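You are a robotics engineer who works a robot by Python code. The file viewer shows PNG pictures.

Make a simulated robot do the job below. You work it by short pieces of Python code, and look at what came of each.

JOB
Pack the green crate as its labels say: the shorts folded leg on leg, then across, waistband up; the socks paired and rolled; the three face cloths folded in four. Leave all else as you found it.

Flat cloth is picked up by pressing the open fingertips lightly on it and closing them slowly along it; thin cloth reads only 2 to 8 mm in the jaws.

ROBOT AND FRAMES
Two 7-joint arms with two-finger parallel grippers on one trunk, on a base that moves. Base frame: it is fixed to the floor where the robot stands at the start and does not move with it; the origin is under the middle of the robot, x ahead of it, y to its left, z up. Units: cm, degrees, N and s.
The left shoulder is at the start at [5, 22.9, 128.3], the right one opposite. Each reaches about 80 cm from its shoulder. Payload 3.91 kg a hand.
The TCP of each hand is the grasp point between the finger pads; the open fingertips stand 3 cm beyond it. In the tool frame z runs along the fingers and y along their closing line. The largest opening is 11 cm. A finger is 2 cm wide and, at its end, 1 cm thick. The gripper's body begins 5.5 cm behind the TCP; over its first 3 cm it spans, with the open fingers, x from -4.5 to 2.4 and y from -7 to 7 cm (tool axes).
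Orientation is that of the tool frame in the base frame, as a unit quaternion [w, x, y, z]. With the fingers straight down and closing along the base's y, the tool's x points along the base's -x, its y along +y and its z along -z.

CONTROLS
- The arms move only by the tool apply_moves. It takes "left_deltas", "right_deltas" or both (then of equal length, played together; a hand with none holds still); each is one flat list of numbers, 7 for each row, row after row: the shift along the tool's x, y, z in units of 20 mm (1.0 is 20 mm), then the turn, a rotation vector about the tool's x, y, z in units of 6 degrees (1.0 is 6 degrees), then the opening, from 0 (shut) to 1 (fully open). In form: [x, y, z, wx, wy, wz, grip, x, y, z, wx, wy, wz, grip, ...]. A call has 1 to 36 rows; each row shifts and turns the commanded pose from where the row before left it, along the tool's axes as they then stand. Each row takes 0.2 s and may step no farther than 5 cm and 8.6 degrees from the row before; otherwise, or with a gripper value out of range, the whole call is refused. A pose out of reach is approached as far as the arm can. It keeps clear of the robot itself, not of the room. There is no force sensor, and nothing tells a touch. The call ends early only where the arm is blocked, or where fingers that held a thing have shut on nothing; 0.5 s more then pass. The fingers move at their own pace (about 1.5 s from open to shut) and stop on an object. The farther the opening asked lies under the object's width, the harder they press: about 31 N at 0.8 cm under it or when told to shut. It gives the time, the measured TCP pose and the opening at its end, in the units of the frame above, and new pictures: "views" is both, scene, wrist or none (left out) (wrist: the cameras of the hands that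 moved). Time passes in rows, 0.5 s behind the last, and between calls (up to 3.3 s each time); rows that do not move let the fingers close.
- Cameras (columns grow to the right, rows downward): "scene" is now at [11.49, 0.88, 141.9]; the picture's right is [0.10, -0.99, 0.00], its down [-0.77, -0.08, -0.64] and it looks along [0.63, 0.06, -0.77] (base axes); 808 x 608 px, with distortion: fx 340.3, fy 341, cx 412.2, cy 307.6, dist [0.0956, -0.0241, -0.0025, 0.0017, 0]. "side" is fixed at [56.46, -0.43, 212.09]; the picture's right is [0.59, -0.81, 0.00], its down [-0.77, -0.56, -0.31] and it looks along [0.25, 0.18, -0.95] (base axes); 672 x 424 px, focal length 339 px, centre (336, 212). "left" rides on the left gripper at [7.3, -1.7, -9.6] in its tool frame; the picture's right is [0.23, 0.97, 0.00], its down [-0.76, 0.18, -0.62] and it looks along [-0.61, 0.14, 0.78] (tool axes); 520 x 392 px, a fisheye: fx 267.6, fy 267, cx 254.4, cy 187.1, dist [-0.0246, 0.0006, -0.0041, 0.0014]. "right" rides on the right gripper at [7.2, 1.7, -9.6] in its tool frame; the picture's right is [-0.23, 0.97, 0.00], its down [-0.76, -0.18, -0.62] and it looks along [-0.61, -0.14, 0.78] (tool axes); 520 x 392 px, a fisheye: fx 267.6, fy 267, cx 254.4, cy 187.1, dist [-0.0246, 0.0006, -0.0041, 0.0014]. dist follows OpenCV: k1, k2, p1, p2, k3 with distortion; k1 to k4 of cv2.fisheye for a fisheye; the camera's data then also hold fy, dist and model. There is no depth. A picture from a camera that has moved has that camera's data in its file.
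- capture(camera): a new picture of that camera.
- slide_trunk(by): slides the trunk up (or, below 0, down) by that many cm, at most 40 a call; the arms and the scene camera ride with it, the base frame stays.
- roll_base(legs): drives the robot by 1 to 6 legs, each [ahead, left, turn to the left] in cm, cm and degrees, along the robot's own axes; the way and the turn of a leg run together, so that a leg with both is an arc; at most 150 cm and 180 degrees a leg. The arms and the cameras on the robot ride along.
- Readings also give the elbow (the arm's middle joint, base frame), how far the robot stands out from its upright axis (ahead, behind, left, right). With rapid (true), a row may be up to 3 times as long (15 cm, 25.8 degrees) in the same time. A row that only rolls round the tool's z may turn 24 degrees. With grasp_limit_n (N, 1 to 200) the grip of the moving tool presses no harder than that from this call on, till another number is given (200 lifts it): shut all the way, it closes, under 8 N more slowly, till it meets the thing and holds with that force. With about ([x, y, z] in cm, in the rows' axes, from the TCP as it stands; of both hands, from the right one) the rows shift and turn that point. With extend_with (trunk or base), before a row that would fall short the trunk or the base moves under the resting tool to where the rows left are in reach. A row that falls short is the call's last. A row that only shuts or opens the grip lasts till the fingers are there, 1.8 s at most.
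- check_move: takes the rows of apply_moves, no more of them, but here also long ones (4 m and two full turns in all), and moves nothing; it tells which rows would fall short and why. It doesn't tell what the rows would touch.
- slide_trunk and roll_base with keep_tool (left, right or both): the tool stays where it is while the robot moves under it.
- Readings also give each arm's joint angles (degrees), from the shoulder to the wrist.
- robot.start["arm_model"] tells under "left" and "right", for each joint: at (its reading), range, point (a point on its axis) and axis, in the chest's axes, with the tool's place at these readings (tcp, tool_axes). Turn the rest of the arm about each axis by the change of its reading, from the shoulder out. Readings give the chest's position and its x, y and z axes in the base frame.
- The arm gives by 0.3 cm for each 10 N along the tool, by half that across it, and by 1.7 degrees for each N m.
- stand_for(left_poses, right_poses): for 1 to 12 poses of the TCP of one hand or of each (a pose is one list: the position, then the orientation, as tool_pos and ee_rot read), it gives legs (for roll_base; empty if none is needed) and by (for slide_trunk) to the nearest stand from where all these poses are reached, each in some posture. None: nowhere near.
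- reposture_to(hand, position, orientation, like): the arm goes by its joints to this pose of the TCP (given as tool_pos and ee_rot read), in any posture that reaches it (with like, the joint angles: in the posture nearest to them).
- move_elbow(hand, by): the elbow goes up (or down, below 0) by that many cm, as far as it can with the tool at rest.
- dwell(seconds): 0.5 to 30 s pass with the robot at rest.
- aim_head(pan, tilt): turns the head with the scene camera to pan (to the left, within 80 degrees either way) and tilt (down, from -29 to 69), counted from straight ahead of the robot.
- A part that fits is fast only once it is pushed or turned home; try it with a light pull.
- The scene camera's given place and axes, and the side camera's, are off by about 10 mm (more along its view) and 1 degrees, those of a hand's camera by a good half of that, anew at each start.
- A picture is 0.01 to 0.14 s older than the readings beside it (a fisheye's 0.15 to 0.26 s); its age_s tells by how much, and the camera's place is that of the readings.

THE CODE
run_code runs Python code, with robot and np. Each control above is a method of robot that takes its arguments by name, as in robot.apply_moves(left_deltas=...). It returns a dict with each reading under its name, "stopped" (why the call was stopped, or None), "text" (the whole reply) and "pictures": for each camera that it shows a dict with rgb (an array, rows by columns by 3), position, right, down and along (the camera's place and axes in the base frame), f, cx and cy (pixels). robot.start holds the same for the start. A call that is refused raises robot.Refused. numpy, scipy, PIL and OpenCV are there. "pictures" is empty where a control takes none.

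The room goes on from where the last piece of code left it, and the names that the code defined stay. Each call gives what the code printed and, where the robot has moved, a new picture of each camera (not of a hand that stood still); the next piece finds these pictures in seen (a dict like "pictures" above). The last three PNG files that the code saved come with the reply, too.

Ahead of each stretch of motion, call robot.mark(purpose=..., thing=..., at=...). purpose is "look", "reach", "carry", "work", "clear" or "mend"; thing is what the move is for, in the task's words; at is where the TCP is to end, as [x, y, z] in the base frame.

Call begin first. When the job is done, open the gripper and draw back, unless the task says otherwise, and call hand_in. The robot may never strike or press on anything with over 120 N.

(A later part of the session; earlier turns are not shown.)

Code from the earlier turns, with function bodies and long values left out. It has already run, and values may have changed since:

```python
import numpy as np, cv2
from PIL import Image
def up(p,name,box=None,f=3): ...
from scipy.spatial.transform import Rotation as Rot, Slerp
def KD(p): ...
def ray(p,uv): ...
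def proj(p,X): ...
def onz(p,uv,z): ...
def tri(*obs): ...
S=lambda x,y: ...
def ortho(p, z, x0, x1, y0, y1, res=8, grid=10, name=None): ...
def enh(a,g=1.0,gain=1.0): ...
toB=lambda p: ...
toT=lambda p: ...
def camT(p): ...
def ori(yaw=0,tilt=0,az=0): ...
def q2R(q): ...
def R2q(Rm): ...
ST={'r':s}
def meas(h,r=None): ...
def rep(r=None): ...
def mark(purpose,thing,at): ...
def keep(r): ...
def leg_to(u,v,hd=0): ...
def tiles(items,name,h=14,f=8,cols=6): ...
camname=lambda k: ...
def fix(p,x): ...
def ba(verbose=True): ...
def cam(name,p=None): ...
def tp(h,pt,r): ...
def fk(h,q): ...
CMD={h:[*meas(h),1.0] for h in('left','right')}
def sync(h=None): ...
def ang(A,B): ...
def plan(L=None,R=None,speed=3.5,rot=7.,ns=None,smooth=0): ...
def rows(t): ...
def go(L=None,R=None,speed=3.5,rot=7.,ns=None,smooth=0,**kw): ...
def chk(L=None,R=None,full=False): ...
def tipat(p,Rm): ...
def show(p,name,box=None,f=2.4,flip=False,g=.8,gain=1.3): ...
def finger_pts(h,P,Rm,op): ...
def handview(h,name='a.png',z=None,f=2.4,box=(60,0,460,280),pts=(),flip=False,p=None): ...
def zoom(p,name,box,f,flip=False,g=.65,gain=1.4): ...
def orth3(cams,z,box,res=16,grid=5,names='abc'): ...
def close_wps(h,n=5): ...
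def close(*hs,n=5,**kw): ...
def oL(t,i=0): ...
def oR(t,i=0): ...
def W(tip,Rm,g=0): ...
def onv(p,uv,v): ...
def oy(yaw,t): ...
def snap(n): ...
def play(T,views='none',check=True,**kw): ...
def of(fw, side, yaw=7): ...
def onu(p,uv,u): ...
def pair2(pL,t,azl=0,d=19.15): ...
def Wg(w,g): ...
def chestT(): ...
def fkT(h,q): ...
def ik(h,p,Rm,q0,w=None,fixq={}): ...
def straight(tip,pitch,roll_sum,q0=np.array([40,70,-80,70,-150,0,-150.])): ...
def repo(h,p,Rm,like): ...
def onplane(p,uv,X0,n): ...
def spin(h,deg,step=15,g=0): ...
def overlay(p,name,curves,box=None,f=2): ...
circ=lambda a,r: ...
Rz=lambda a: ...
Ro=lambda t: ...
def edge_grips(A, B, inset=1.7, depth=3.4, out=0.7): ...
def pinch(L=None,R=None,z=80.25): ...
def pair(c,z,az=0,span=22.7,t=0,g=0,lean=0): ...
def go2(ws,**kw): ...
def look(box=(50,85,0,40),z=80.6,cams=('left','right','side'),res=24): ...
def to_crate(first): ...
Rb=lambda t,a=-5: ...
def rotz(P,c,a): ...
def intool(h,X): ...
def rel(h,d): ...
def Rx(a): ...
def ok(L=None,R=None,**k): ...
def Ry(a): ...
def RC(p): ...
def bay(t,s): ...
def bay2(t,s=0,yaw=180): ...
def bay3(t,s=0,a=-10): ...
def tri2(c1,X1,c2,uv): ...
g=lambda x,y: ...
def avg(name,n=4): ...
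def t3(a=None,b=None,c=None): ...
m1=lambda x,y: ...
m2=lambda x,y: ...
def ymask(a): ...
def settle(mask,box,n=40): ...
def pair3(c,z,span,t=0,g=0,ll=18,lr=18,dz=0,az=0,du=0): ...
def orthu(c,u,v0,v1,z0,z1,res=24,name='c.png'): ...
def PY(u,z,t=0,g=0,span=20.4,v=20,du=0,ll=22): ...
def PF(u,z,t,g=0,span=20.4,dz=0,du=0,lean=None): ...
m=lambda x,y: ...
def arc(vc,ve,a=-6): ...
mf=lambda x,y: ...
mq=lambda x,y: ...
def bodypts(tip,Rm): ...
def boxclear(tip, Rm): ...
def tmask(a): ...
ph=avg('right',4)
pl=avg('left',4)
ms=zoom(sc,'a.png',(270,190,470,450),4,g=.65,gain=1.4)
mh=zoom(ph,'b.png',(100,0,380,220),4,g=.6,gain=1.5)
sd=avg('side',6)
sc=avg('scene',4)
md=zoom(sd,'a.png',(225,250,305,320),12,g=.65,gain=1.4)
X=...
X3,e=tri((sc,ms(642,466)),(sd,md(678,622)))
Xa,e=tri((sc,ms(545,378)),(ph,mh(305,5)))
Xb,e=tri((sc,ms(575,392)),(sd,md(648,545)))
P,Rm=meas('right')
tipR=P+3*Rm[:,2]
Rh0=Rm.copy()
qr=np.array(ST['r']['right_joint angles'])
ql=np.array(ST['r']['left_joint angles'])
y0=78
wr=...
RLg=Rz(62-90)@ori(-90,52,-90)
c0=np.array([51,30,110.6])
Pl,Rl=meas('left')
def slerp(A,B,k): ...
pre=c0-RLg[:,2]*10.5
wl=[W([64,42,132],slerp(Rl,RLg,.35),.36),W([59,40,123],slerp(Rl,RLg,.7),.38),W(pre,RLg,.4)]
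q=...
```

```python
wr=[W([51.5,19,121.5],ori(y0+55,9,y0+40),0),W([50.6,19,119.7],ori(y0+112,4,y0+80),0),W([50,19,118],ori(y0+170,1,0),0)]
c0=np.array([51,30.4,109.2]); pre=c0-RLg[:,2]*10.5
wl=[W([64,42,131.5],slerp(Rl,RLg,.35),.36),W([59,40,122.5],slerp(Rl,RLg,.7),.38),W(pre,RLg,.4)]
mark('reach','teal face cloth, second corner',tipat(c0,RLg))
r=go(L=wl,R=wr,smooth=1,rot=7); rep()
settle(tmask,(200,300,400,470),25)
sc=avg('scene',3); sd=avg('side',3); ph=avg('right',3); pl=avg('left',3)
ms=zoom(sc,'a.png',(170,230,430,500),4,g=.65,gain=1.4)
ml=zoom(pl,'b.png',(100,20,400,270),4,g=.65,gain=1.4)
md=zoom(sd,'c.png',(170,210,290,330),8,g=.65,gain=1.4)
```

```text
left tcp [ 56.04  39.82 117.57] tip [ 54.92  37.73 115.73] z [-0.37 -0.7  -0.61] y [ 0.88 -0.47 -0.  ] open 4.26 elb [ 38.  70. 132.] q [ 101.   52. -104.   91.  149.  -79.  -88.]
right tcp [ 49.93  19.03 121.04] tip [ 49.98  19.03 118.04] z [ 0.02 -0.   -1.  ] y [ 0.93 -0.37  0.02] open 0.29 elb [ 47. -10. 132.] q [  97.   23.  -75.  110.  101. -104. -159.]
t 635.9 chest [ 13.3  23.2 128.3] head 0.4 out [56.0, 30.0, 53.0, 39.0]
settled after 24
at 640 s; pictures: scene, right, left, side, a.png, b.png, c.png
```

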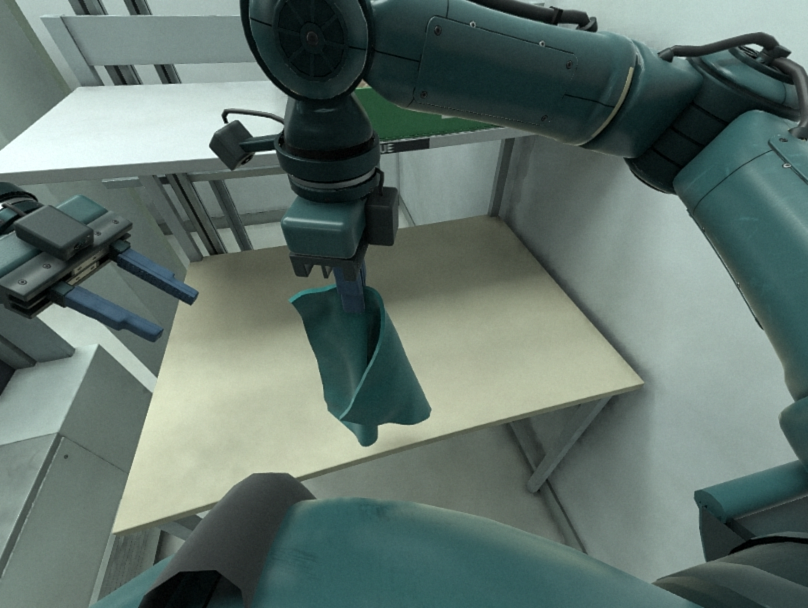

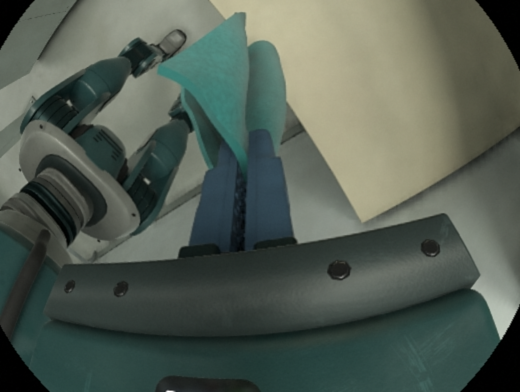

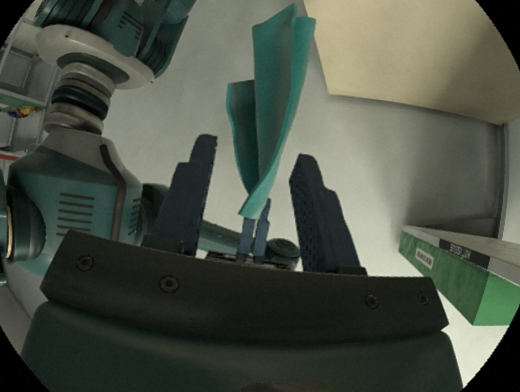

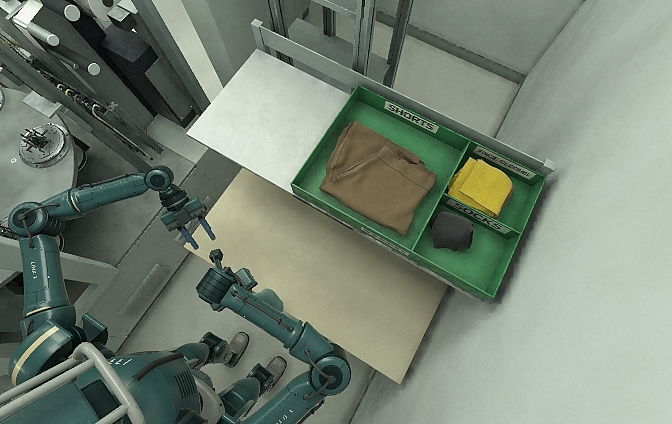

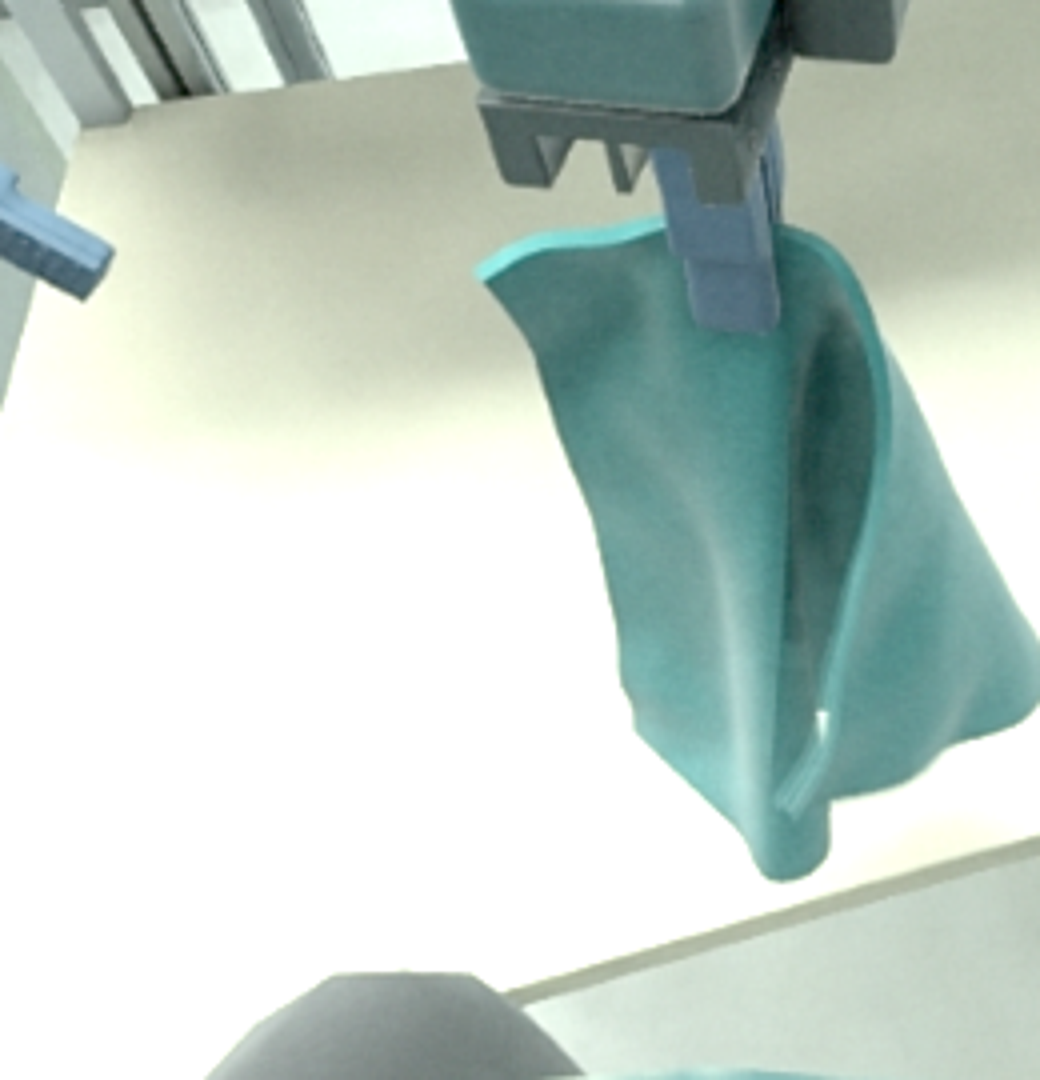

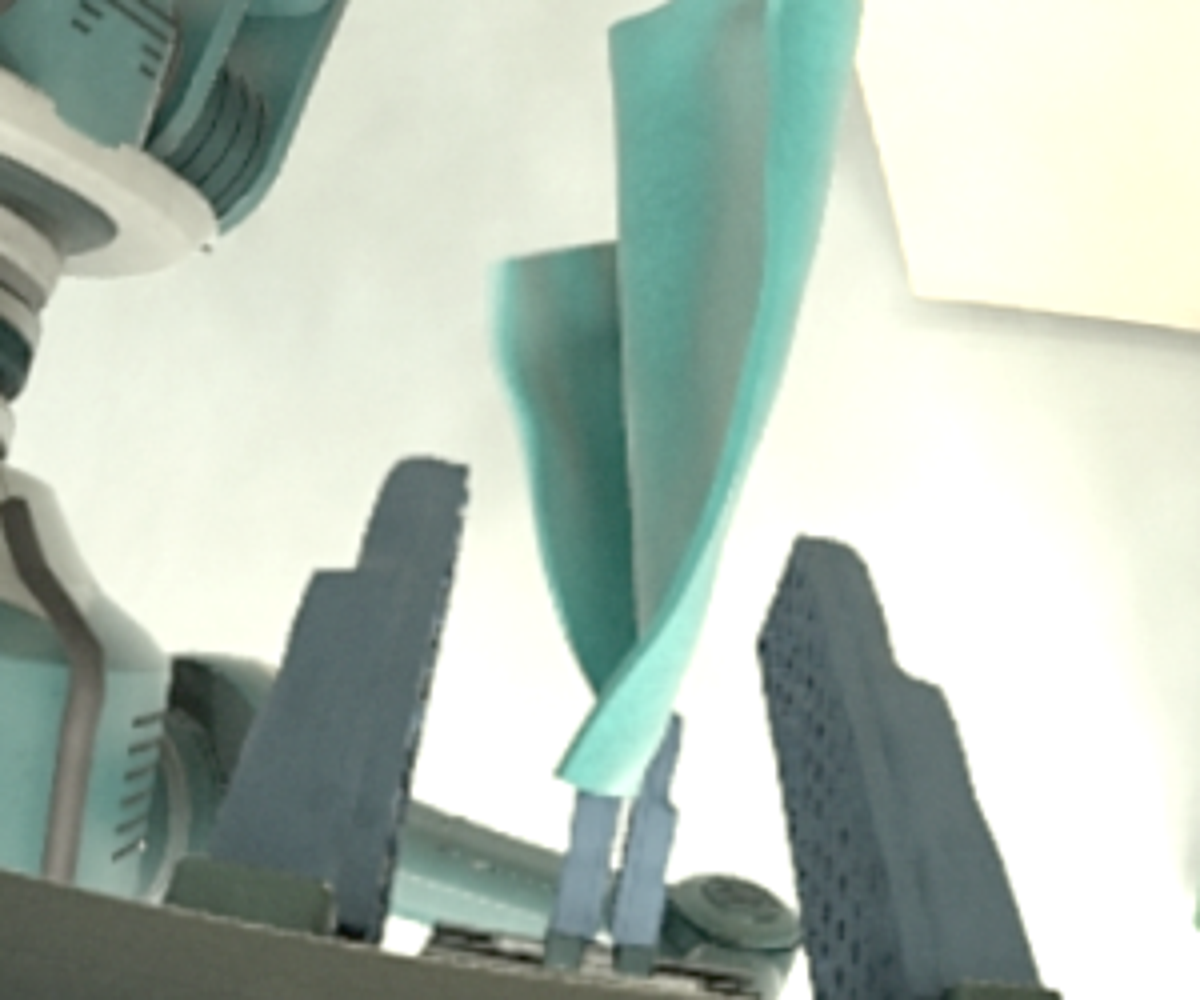

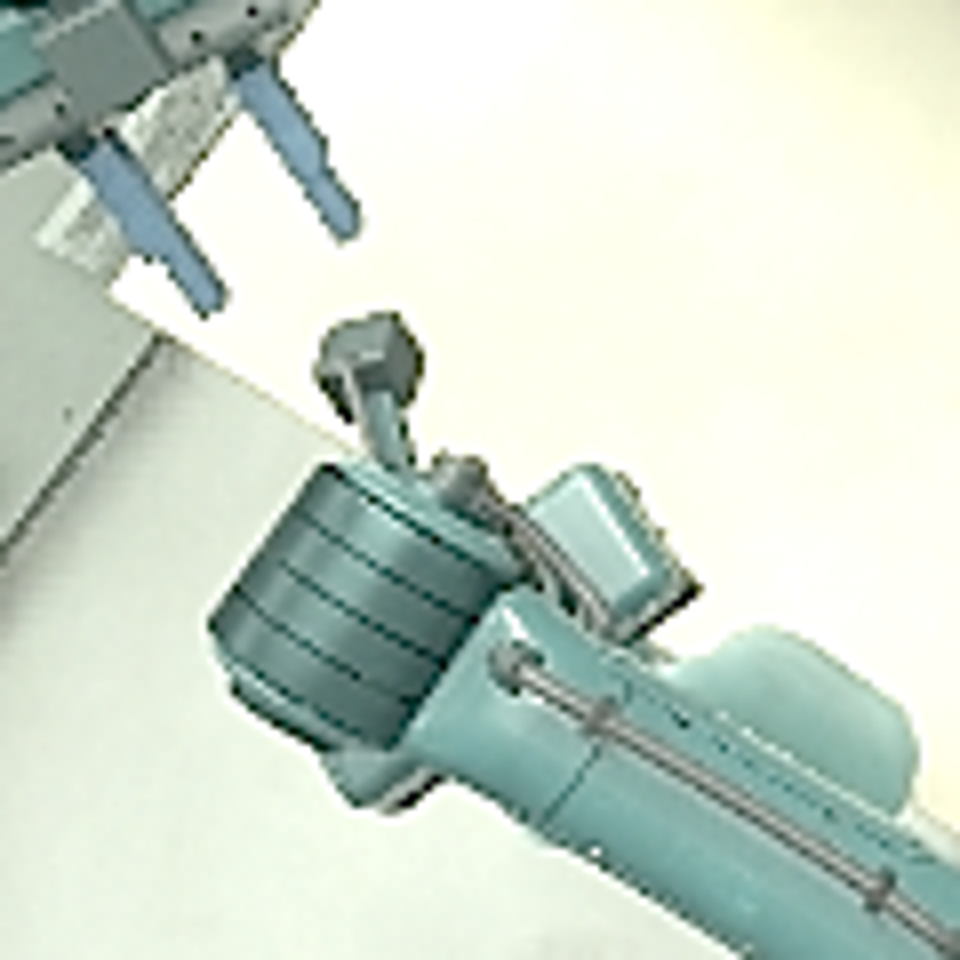

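```python
fr=[]
for i in range(8):
    p=snap('scene'); fr.append(enh(p['rgb'],.65,1.4)[270:470,270:450])
im=np.vstack([np.hstack(fr[:4]),np.hstack(fr[4:])]); Image.fromarray(im).resize((im.shape[1]*2,im.shape[0]*2),Image.BICUBIC).save('a.png')
sc=avg('scene',3); ph=avg('right',3); pl=avg('left',3)
ms=zoom(sc,'b.png',(260,260,460,470),5,g=.65,gain=1.4)
ml=zoom(pl,'c.png',(150,0,370,250),4,g=.65,gain=1.4)
```

```text
at 640 s; pictures: a.png, b.png, c.png
```

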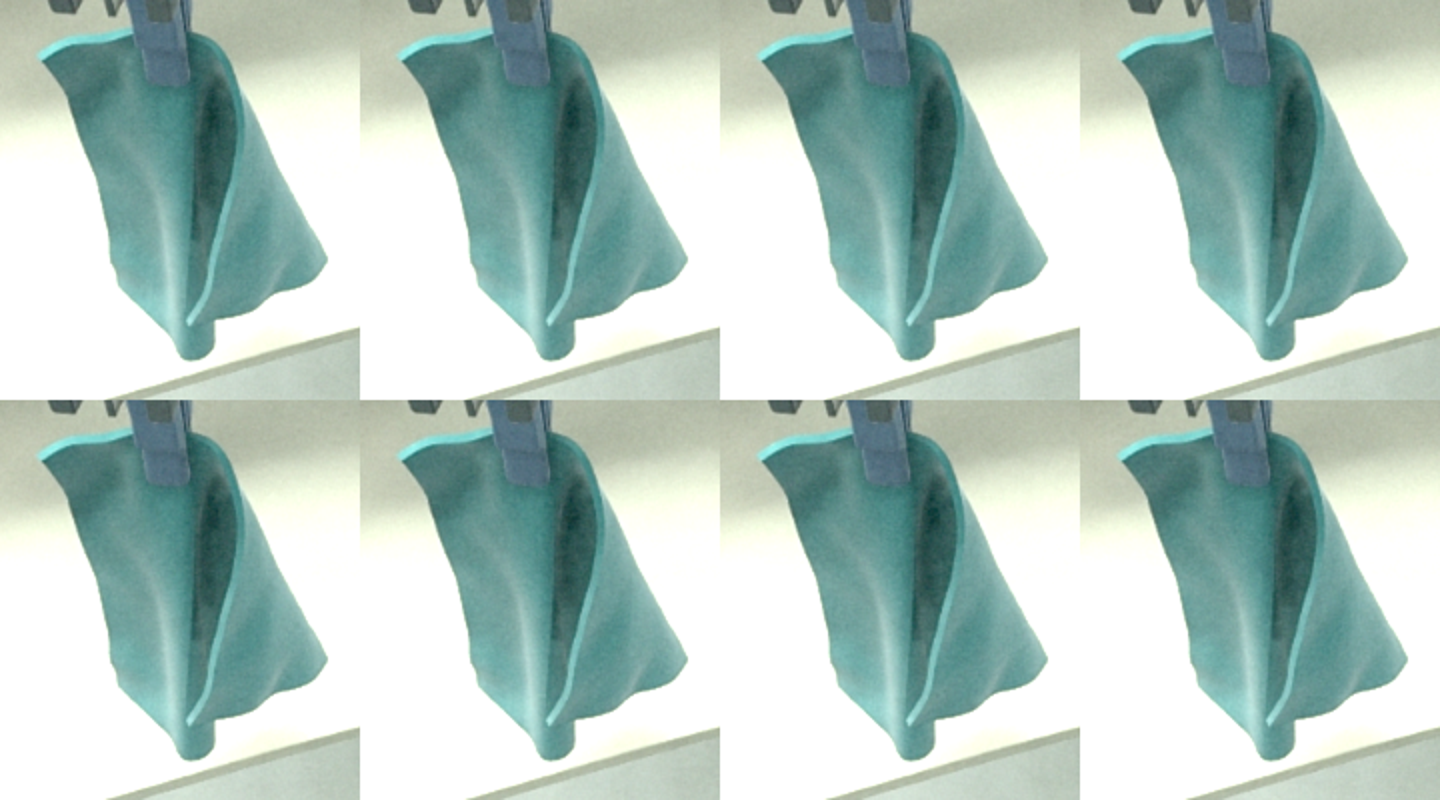

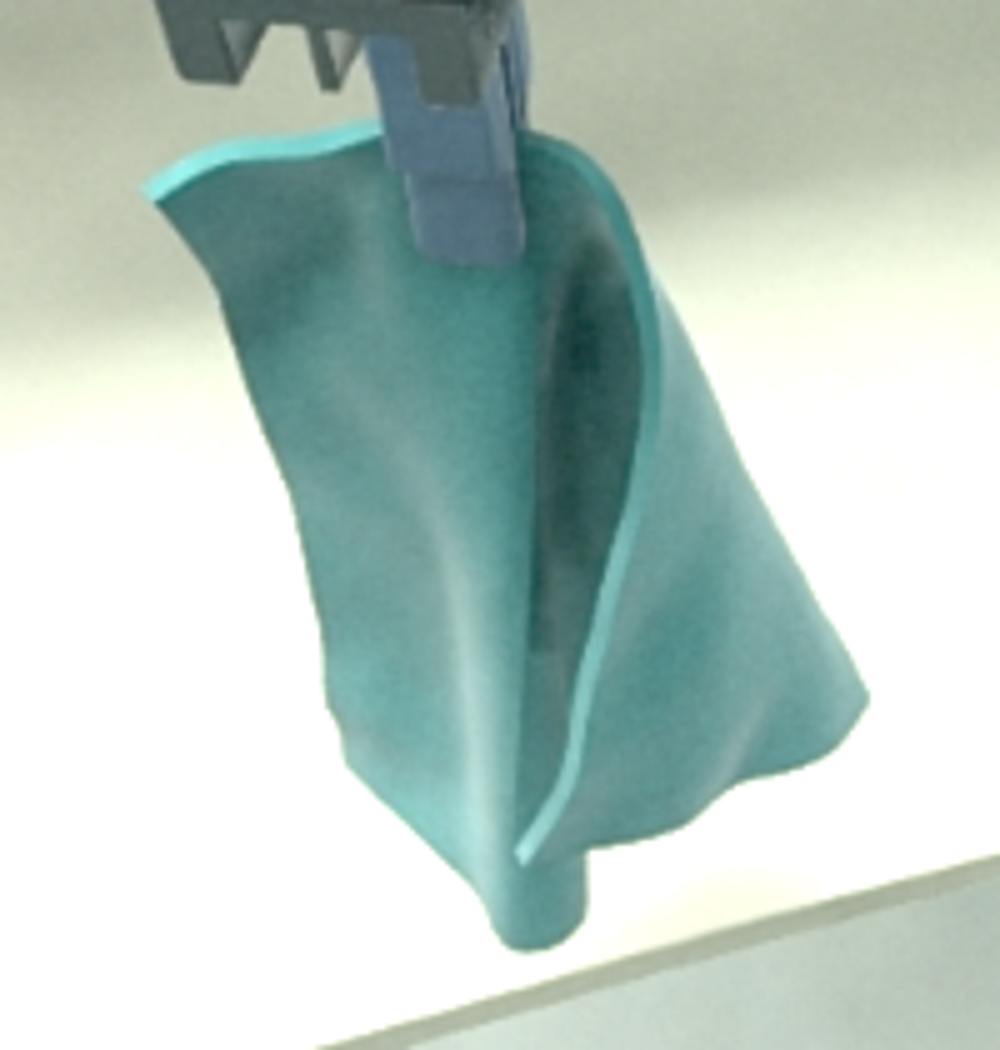

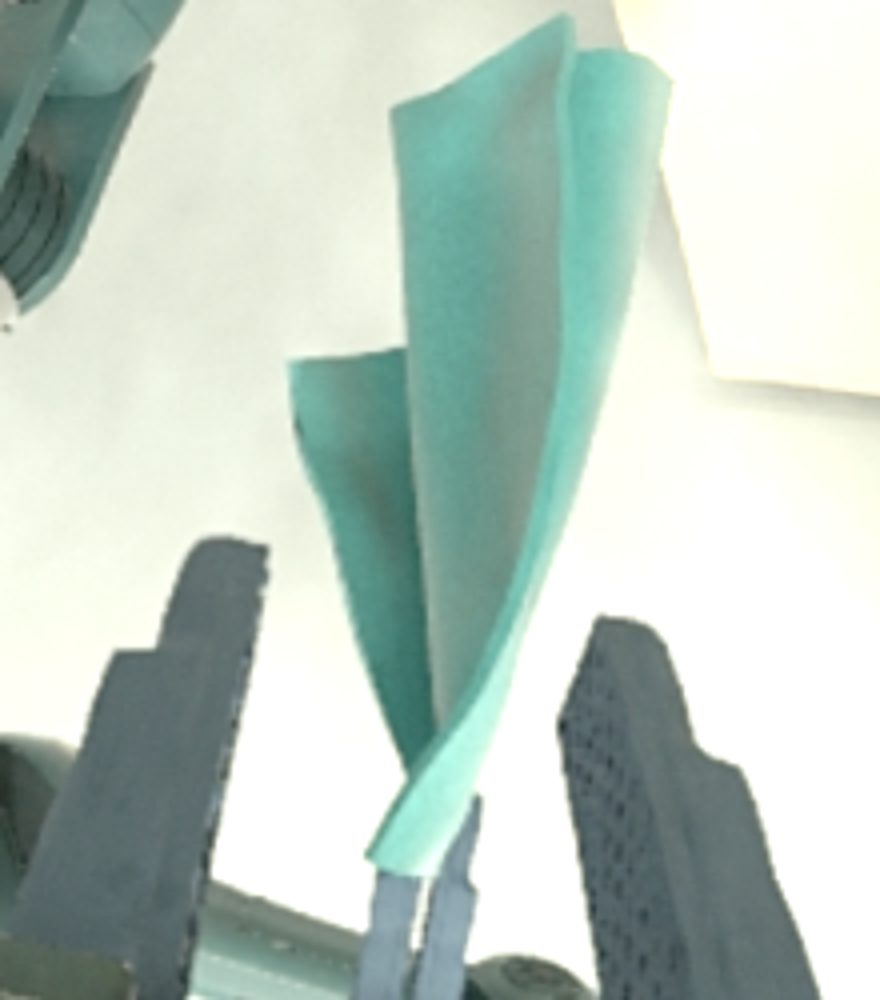

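```python
X3,e=tri((sc,ms(523,858)),(pl,ml(292,362))); print('T3',X3,e,intool('right',X3))
X1,e=tri((sc,ms(150,195)),(pl,ml(372,855))); print('T1',X1,e,intool('right',X1))
X4,e=tri((sc,ms(345,762)),(pl,ml(565,15))); print('T4',X4,e)
def curve(pa,A,pb,B):
    B=np.array(B,float); Bi=np.array([B[i]+(B[i+1]-B[i])*t for i in range(len(B)-1) for t in np.linspace(0,1,25)])
    out=[]
    for a in A:
        best=min((tri((pa,np.array(a)),(pb,b)) for b in Bi),key=lambda x:np.abs(np.array(x[1])).sum()); out.append(best[0]); print(best)
    return np.array(out)
eA=curve(sc,[ms(*a) for a in((570,780),(585,690),(612,570),(645,450))],pl,[ml(*a) for a in((292,362),(297,425),(325,510),(345,590),(375,690),(408,775))])
eC=curve(sc,[ms(*a) for a in((590,850),(650,838))],pl,[ml(*a) for a in((292,362),(350,355),(405,348),(480,335))])
```

```text
T3 [ 41.94  20.9  105.06] [array([-0.4,  1. ]), array([0.6, 0.4])] [-1.32 -8.37 12.84]
T1 [ 49.72  25.17 120.19] [array([ 0. , -0.2]), array([-0.1, -0.1])] [ 5.62 -2.49 -2.16]
T4 [51.27 25.93 94.46] [array([-0.6,  1.3]), array([1.2, 0.9])]
(array([ 42.24,  19.5 , 107.66]), [array([-0.1,  0.2]), array([0.1, 0.1])])
(array([ 43.16,  18.82, 109.71]), [array([ 0. , -0.1]), array([-0.1, -0. ])])
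(array([ 44.16,  17.85, 112.43]), [array([-0.1,  0.3]), array([0.1, 0.1])])
(array([ 45.14,  16.79, 114.96]), [array([-0. ,  0.3]), array([0.1, 0.2])])
(array([ 42.21,  19.31, 104.19]), [array([-0. ,  0.1]), array([0. , 0.1])])
(array([ 42.5 ,  17.84, 103.4 ]), [array([ 0. , -0.1]), array([-0.1, -0. ])])
at 640 s; pictures: none, as the robot has not moved
```

```python
RLg=Rz(8)@ori(-90,78,-90); zl=RLg[:,2]; print(RLg.round(2))
tgl=np.array([42.65,17.3,105.7])
wl=[W([46,35.5,111],slerp(meas('left')[1],RLg,.65),.37),W(tgl-zl*11.5,RLg,.34),W(tgl-zl*7,RLg,.33)]
print(ok(L=wl+[W(tgl,RLg,.33)],smooth=1))
q=np.array(ST['r']['left_joint angles'])
for w in wl+[W(tgl,RLg,0)]: s=ik('left',w[0],w[1],q); q=s[0]; print(s,(w[0]-19*w[1][:,2]).round(0))
print(((np.vstack([X3,eA,eC])-tgl)@RLg).round(1))
pp=curve(sc,[ms(*a) for a in((520,945),(505,800),(520,650))],pl,[ml(*a) for a in((392,108),(405,300),(415,500),(432,700))])
print(((pp-tgl)@RLg).round(1))
```

```text
[[-0.03  0.99  0.14]
 [ 0.21  0.14 -0.97]
 [-0.98  0.   -0.21]]
(True, 'every row is in reach')
(array([  90.,   77., -110.,  124.,  155.,  -44.,  -94.]), np.float64(0.0), np.float64(0.0), array([ 27.,  76., 128.])) [ 47.  56. 119.]
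(array([  55.,   75.,  -94.,  138.,  164.,  -14., -112.]), np.float64(0.0), np.float64(0.0), array([ 26.,  76., 122.])) [ 38.  50. 113.]
(array([  58.,   64.,  -98.,  136.,  163.,   -5., -111.]), np.float64(0.0), np.float64(0.0), array([ 31.,  73., 120.])) [ 39.  45. 112.]
(array([  59.,   48., -100.,  131.,  164.,    6., -111.]), np.float64(0.0), np.float64(0.0), array([ 37.,  68., 117.])) [ 40.  39. 110.]
[[ 1.4 -0.2 -3.5]
 [-1.5 -0.1 -2.6]
 [-3.6  0.7 -2.2]
 [-6.5  1.6 -1.7]
 [-9.2  2.4 -1.1]
 [ 1.9 -0.2 -1.7]
 [ 2.4 -0.1 -0.1]]
(array([44.  , 21.54, 95.85]), [array([-0.1,  0.2]), array([0.1, 0.1])])
(array([ 45.34,  21.14, 101.47]), [array([-0. ,  0.1]), array([0.1, 0.1])])
(array([ 46.27,  20.03, 106.82]), [array([ 0. , -0.1]), array([-0.1, -0. ])])
[[10.5  1.9 -1.9]
 [ 4.9  3.2 -2.5]
 [-0.6  4.  -2.4]]
at 640 s; pictures: scene, side
```

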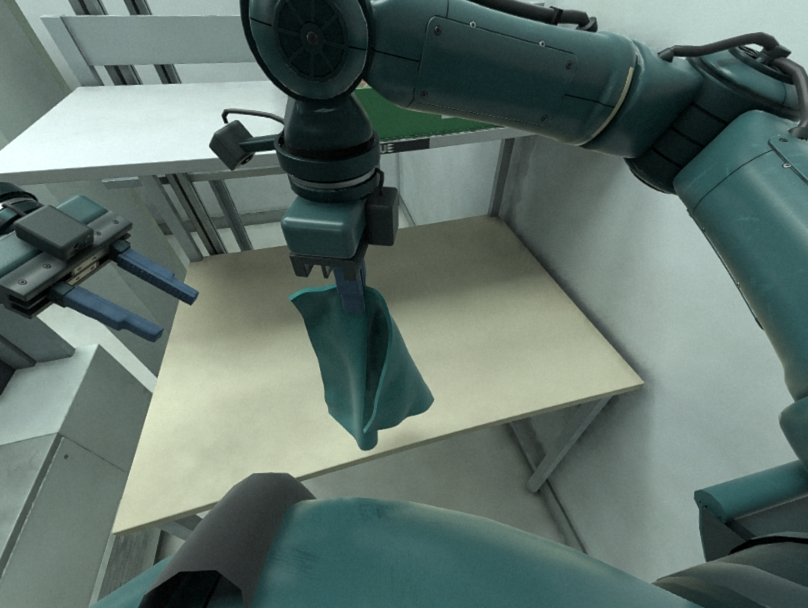

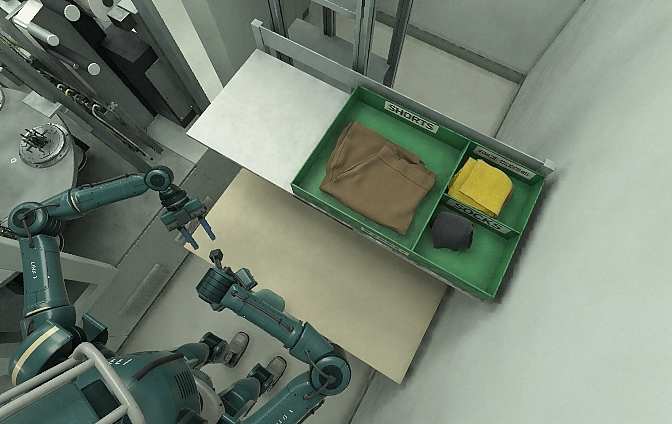

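```python
RLg=Rz(4)@ori(-90,78,-90); zl=RLg[:,2]
tgl=np.array([49.6,17.3,105.7]); Rr=CMD['right'][1]
wl=[W([51,35,112],slerp(meas('left')[1],RLg,.55),.37),W(tgl-zl*12,RLg,.35),W(tgl-zl*8,RLg,.34)]
wr=[W([53,19,118],Rr,0),W([56,19,118],Rr,0),W([57,19,118],Rr,0)]
q=np.array(ST['r']['left_joint angles'])
for w in wl+[W(tgl,RLg,0)]: s=ik('left',w[0],w[1],q); q=s[0]; print(s,(w[0]-19*w[1][:,2]).round(0))
print(ok(L=wl+[W(tgl,RLg,.33)],R=wr,smooth=1))
mark('reach','teal face cloth, second corner',tipat(tgl,RLg))
r=go(L=wl,R=wr,smooth=2,ns=[5,5,4]); rep()
fr=[]
for i in range(24):
    p=snap('left'); 
    if i%3==0: fr.append(enh(p['rgb'],.65,1.4)[20:240,160:340])
im=np.vstack([np.hstack(fr[:4]),np.hstack(fr[4:])]); Image.fromarray(im).resize((im.shape[1]*2,im.shape[0]*2),Image.BICUBIC).save('a.png')
sc=snap('scene'); pl=snap('left')
ms=zoom(sc,'b.png',(250,220,450,430),5,g=.65,gain=1.4)
ml=zoom(pl,'c.png',(150,0,370,250),4,g=.65,gain=1.4)
```

```text
(array([  91.,   66., -106.,  111.,  156.,  -53.,  -92.]), np.float64(0.0), np.float64(0.0), array([ 32.,  74., 128.])) [ 54.  55. 121.]
(array([  66.,   66.,  -94.,  122.,  164.,  -27., -104.]), np.float64(0.0), np.float64(0.0), array([ 31.,  74., 122.])) [ 47.  50. 113.]
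(array([  66.,   59.,  -96.,  121.,  163.,  -20., -103.]), np.float64(0.0), np.float64(0.0), array([ 34.,  72., 121.])) [ 48.  47. 112.]
(array([  66.,   44.,  -98.,  116.,  163.,  -10., -102.]), np.float64(0.0), np.float64(0.0), array([ 40.,  66., 118.])) [ 48.  39. 110.]
(True, 'every row is in reach')
left tcp [ 48.86  27.96 108.07] tip [ 49.06  25.03 107.45] z [ 0.07 -0.98 -0.21] y [ 1.    0.07 -0.  ] open 3.68 elb [ 32.  72. 118.] q [ 52.  59. -80. 121. 144. -24. -86.]
right tcp [ 56.94  18.91 121.07] tip [ 56.98  18.92 118.07] z [ 0.01  0.   -1.  ] y [ 0.93 -0.37  0.01] open 0.29 elb [ 48.  -9. 132.] q [  97.   21.  -78.   95.   98. -104. -172.]
t 644.0 chest [ 13.3  23.2 128.3] head 0.4 out [50.0, 30.0, 55.0, 38.0]
at 647 s; pictures: scene, right, left, side, a.png, b.png, c.png
```

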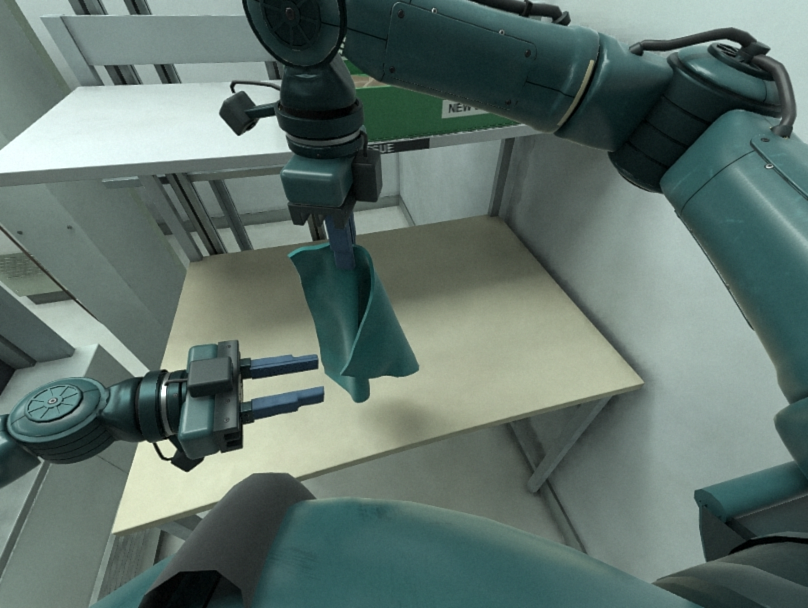

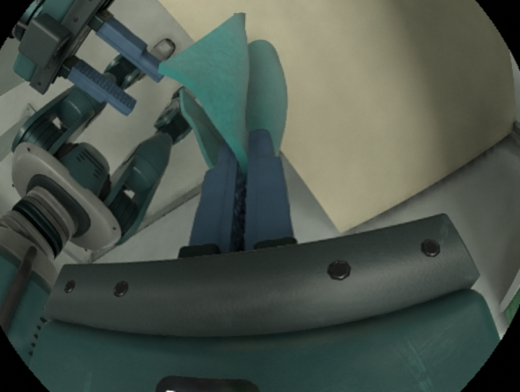

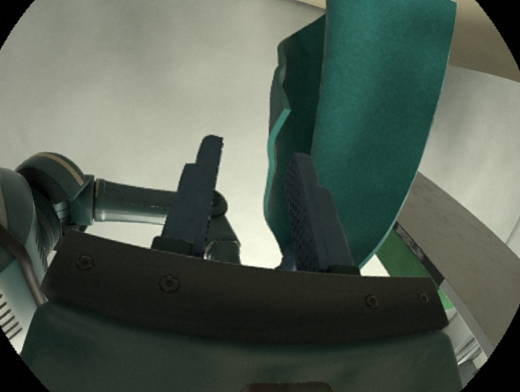

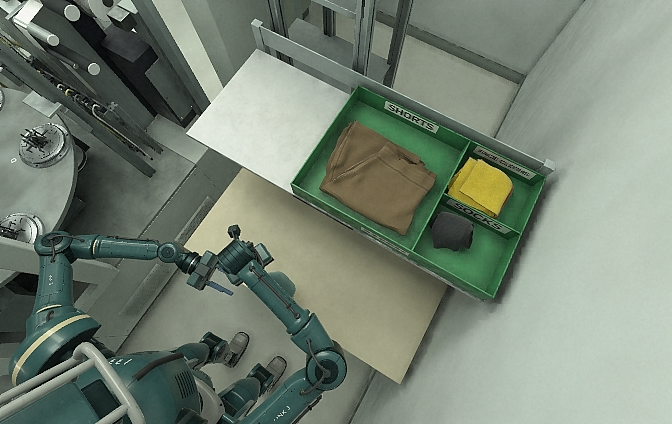

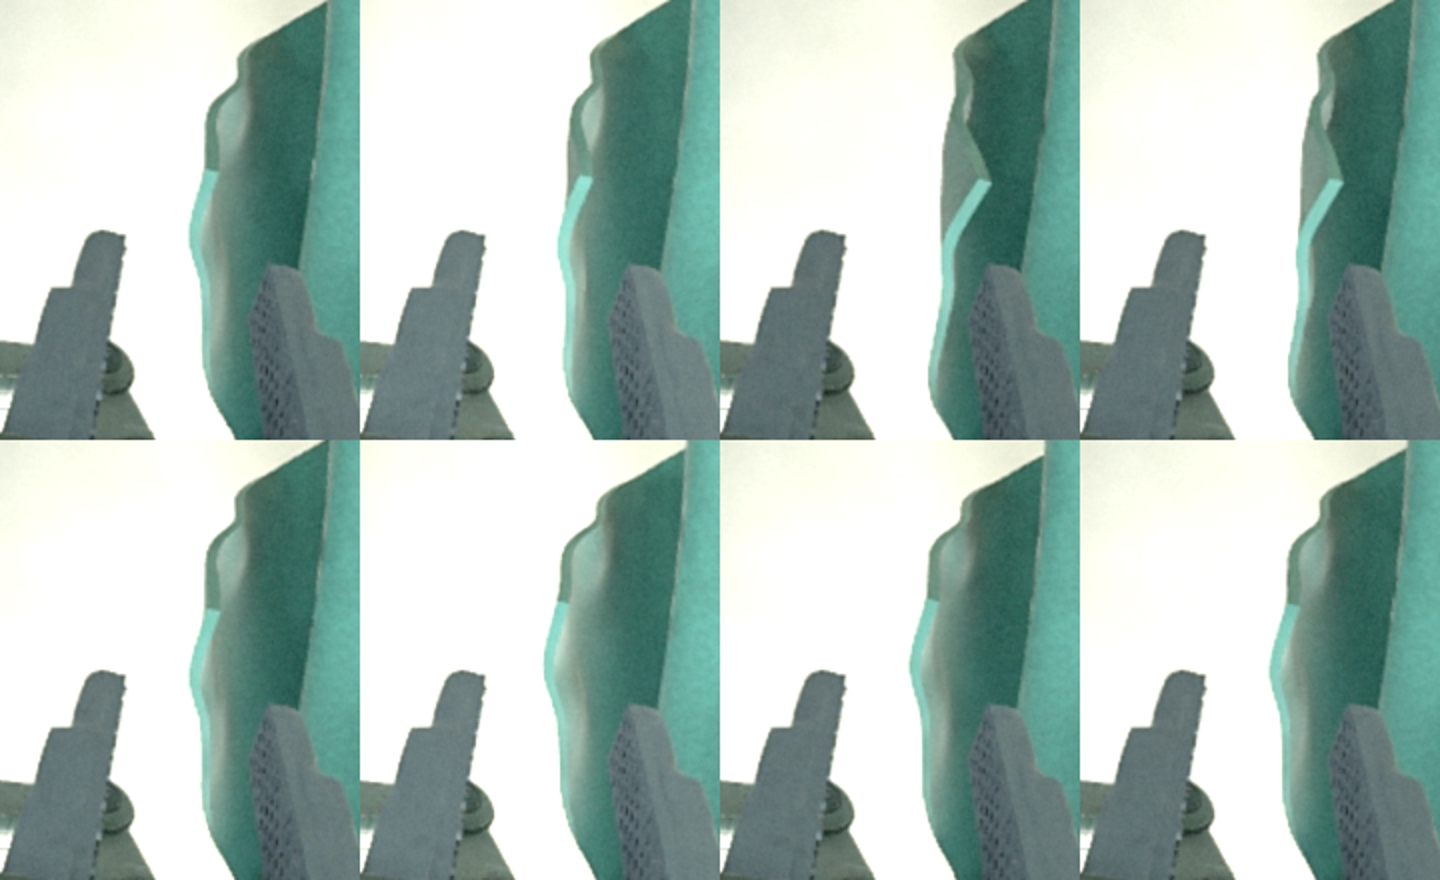

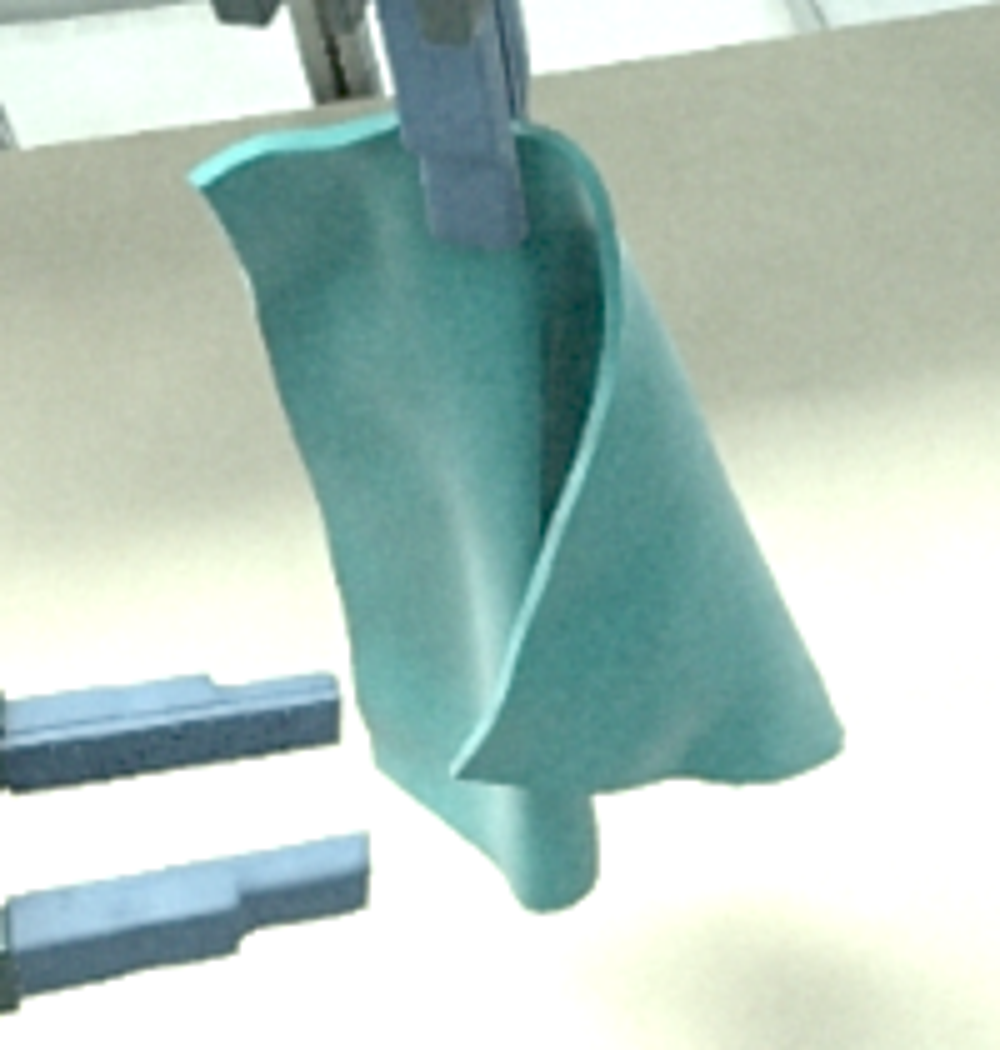

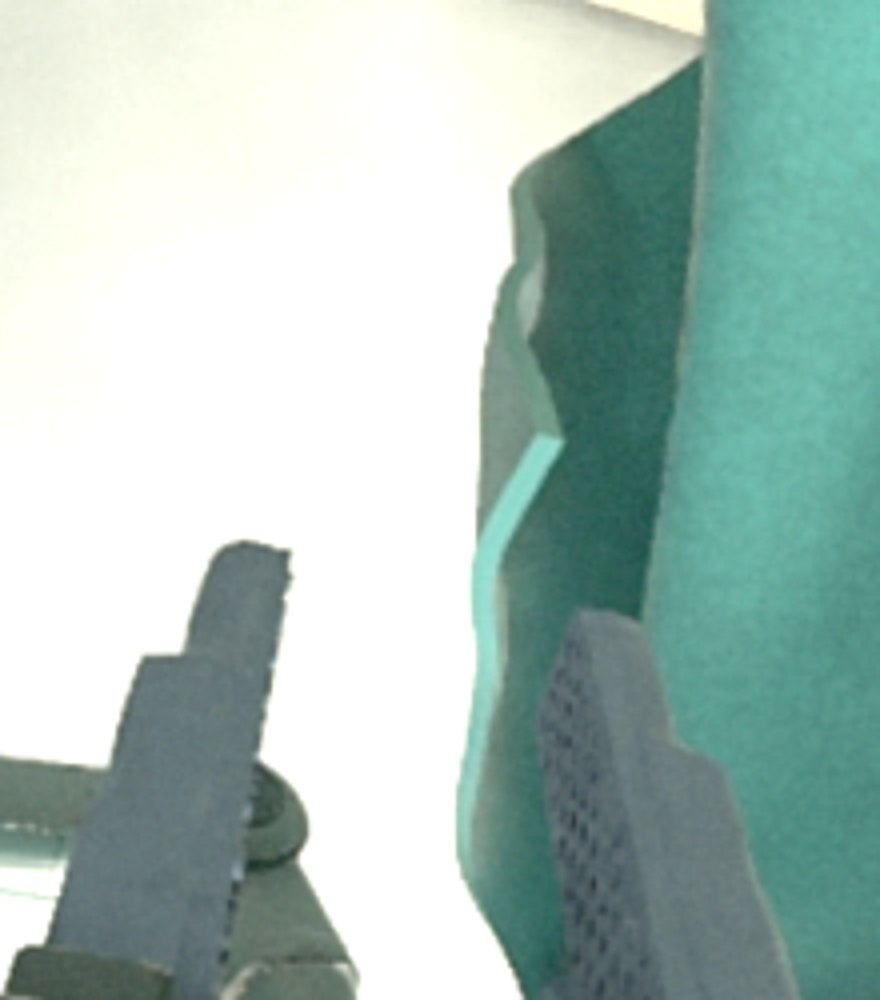

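```python
X3,e=tri((sc,ms(455,775)),(pl,ml(550,438))); print('T3',X3,e,intool('left',X3))
eA=curve(sc,[ms(*a) for a in((490,720),(515,650),(545,560))],pl,[ml(*a) for a in((550,438),(490,555),(485,700),(465,850))]); print(intool('left',eA[0]),intool('left',eA[1]),intool('left',eA[2]))
fr=[]
for i in range(8):
    p=snap('left'); q_=snap('scene'); fr.append(np.vstack([enh(p['rgb'],.65,1.4)[70:190,220:330],enh(q_['rgb'],.65,1.4)[320:410,300:410]]))
im=np.vstack([np.hstack(fr[:4]),np.hstack(fr[4:])]); Image.fromarray(im).resize((int(im.shape[1]*2.6),int(im.shape[0]*2.6)),Image.BICUBIC).save('a.png')
sc=snap('scene'); pl=snap('left')
ms=zoom(sc,'b.png',(250,220,450,430),5,g=.65,gain=1.4)
ml=zoom(pl,'c.png',(150,0,370,250),4,g=.65,gain=1.4)
```

```text
T3 [ 50.59  22.63 104.78] [array([-0.3, -0.7]), array([-1.1, -1.2])] [2.09 1.37 2.99]
(array([ 50.67,  21.41, 106.55]), [array([0., 0.]), array([0., 0.])])
(array([ 51.04,  20.45, 108.69]), [array([0., 0.]), array([0.1, 0.1])])
(array([ 51.75,  19.3 , 111.  ]), [array([0.1, 0.1]), array([0.2, 0.2])])
[0.1  1.36 3.82] [-2.19  1.67  4.34] [-4.7   2.3   5.03]
at 647 s; pictures: a.png, b.png, c.png
```

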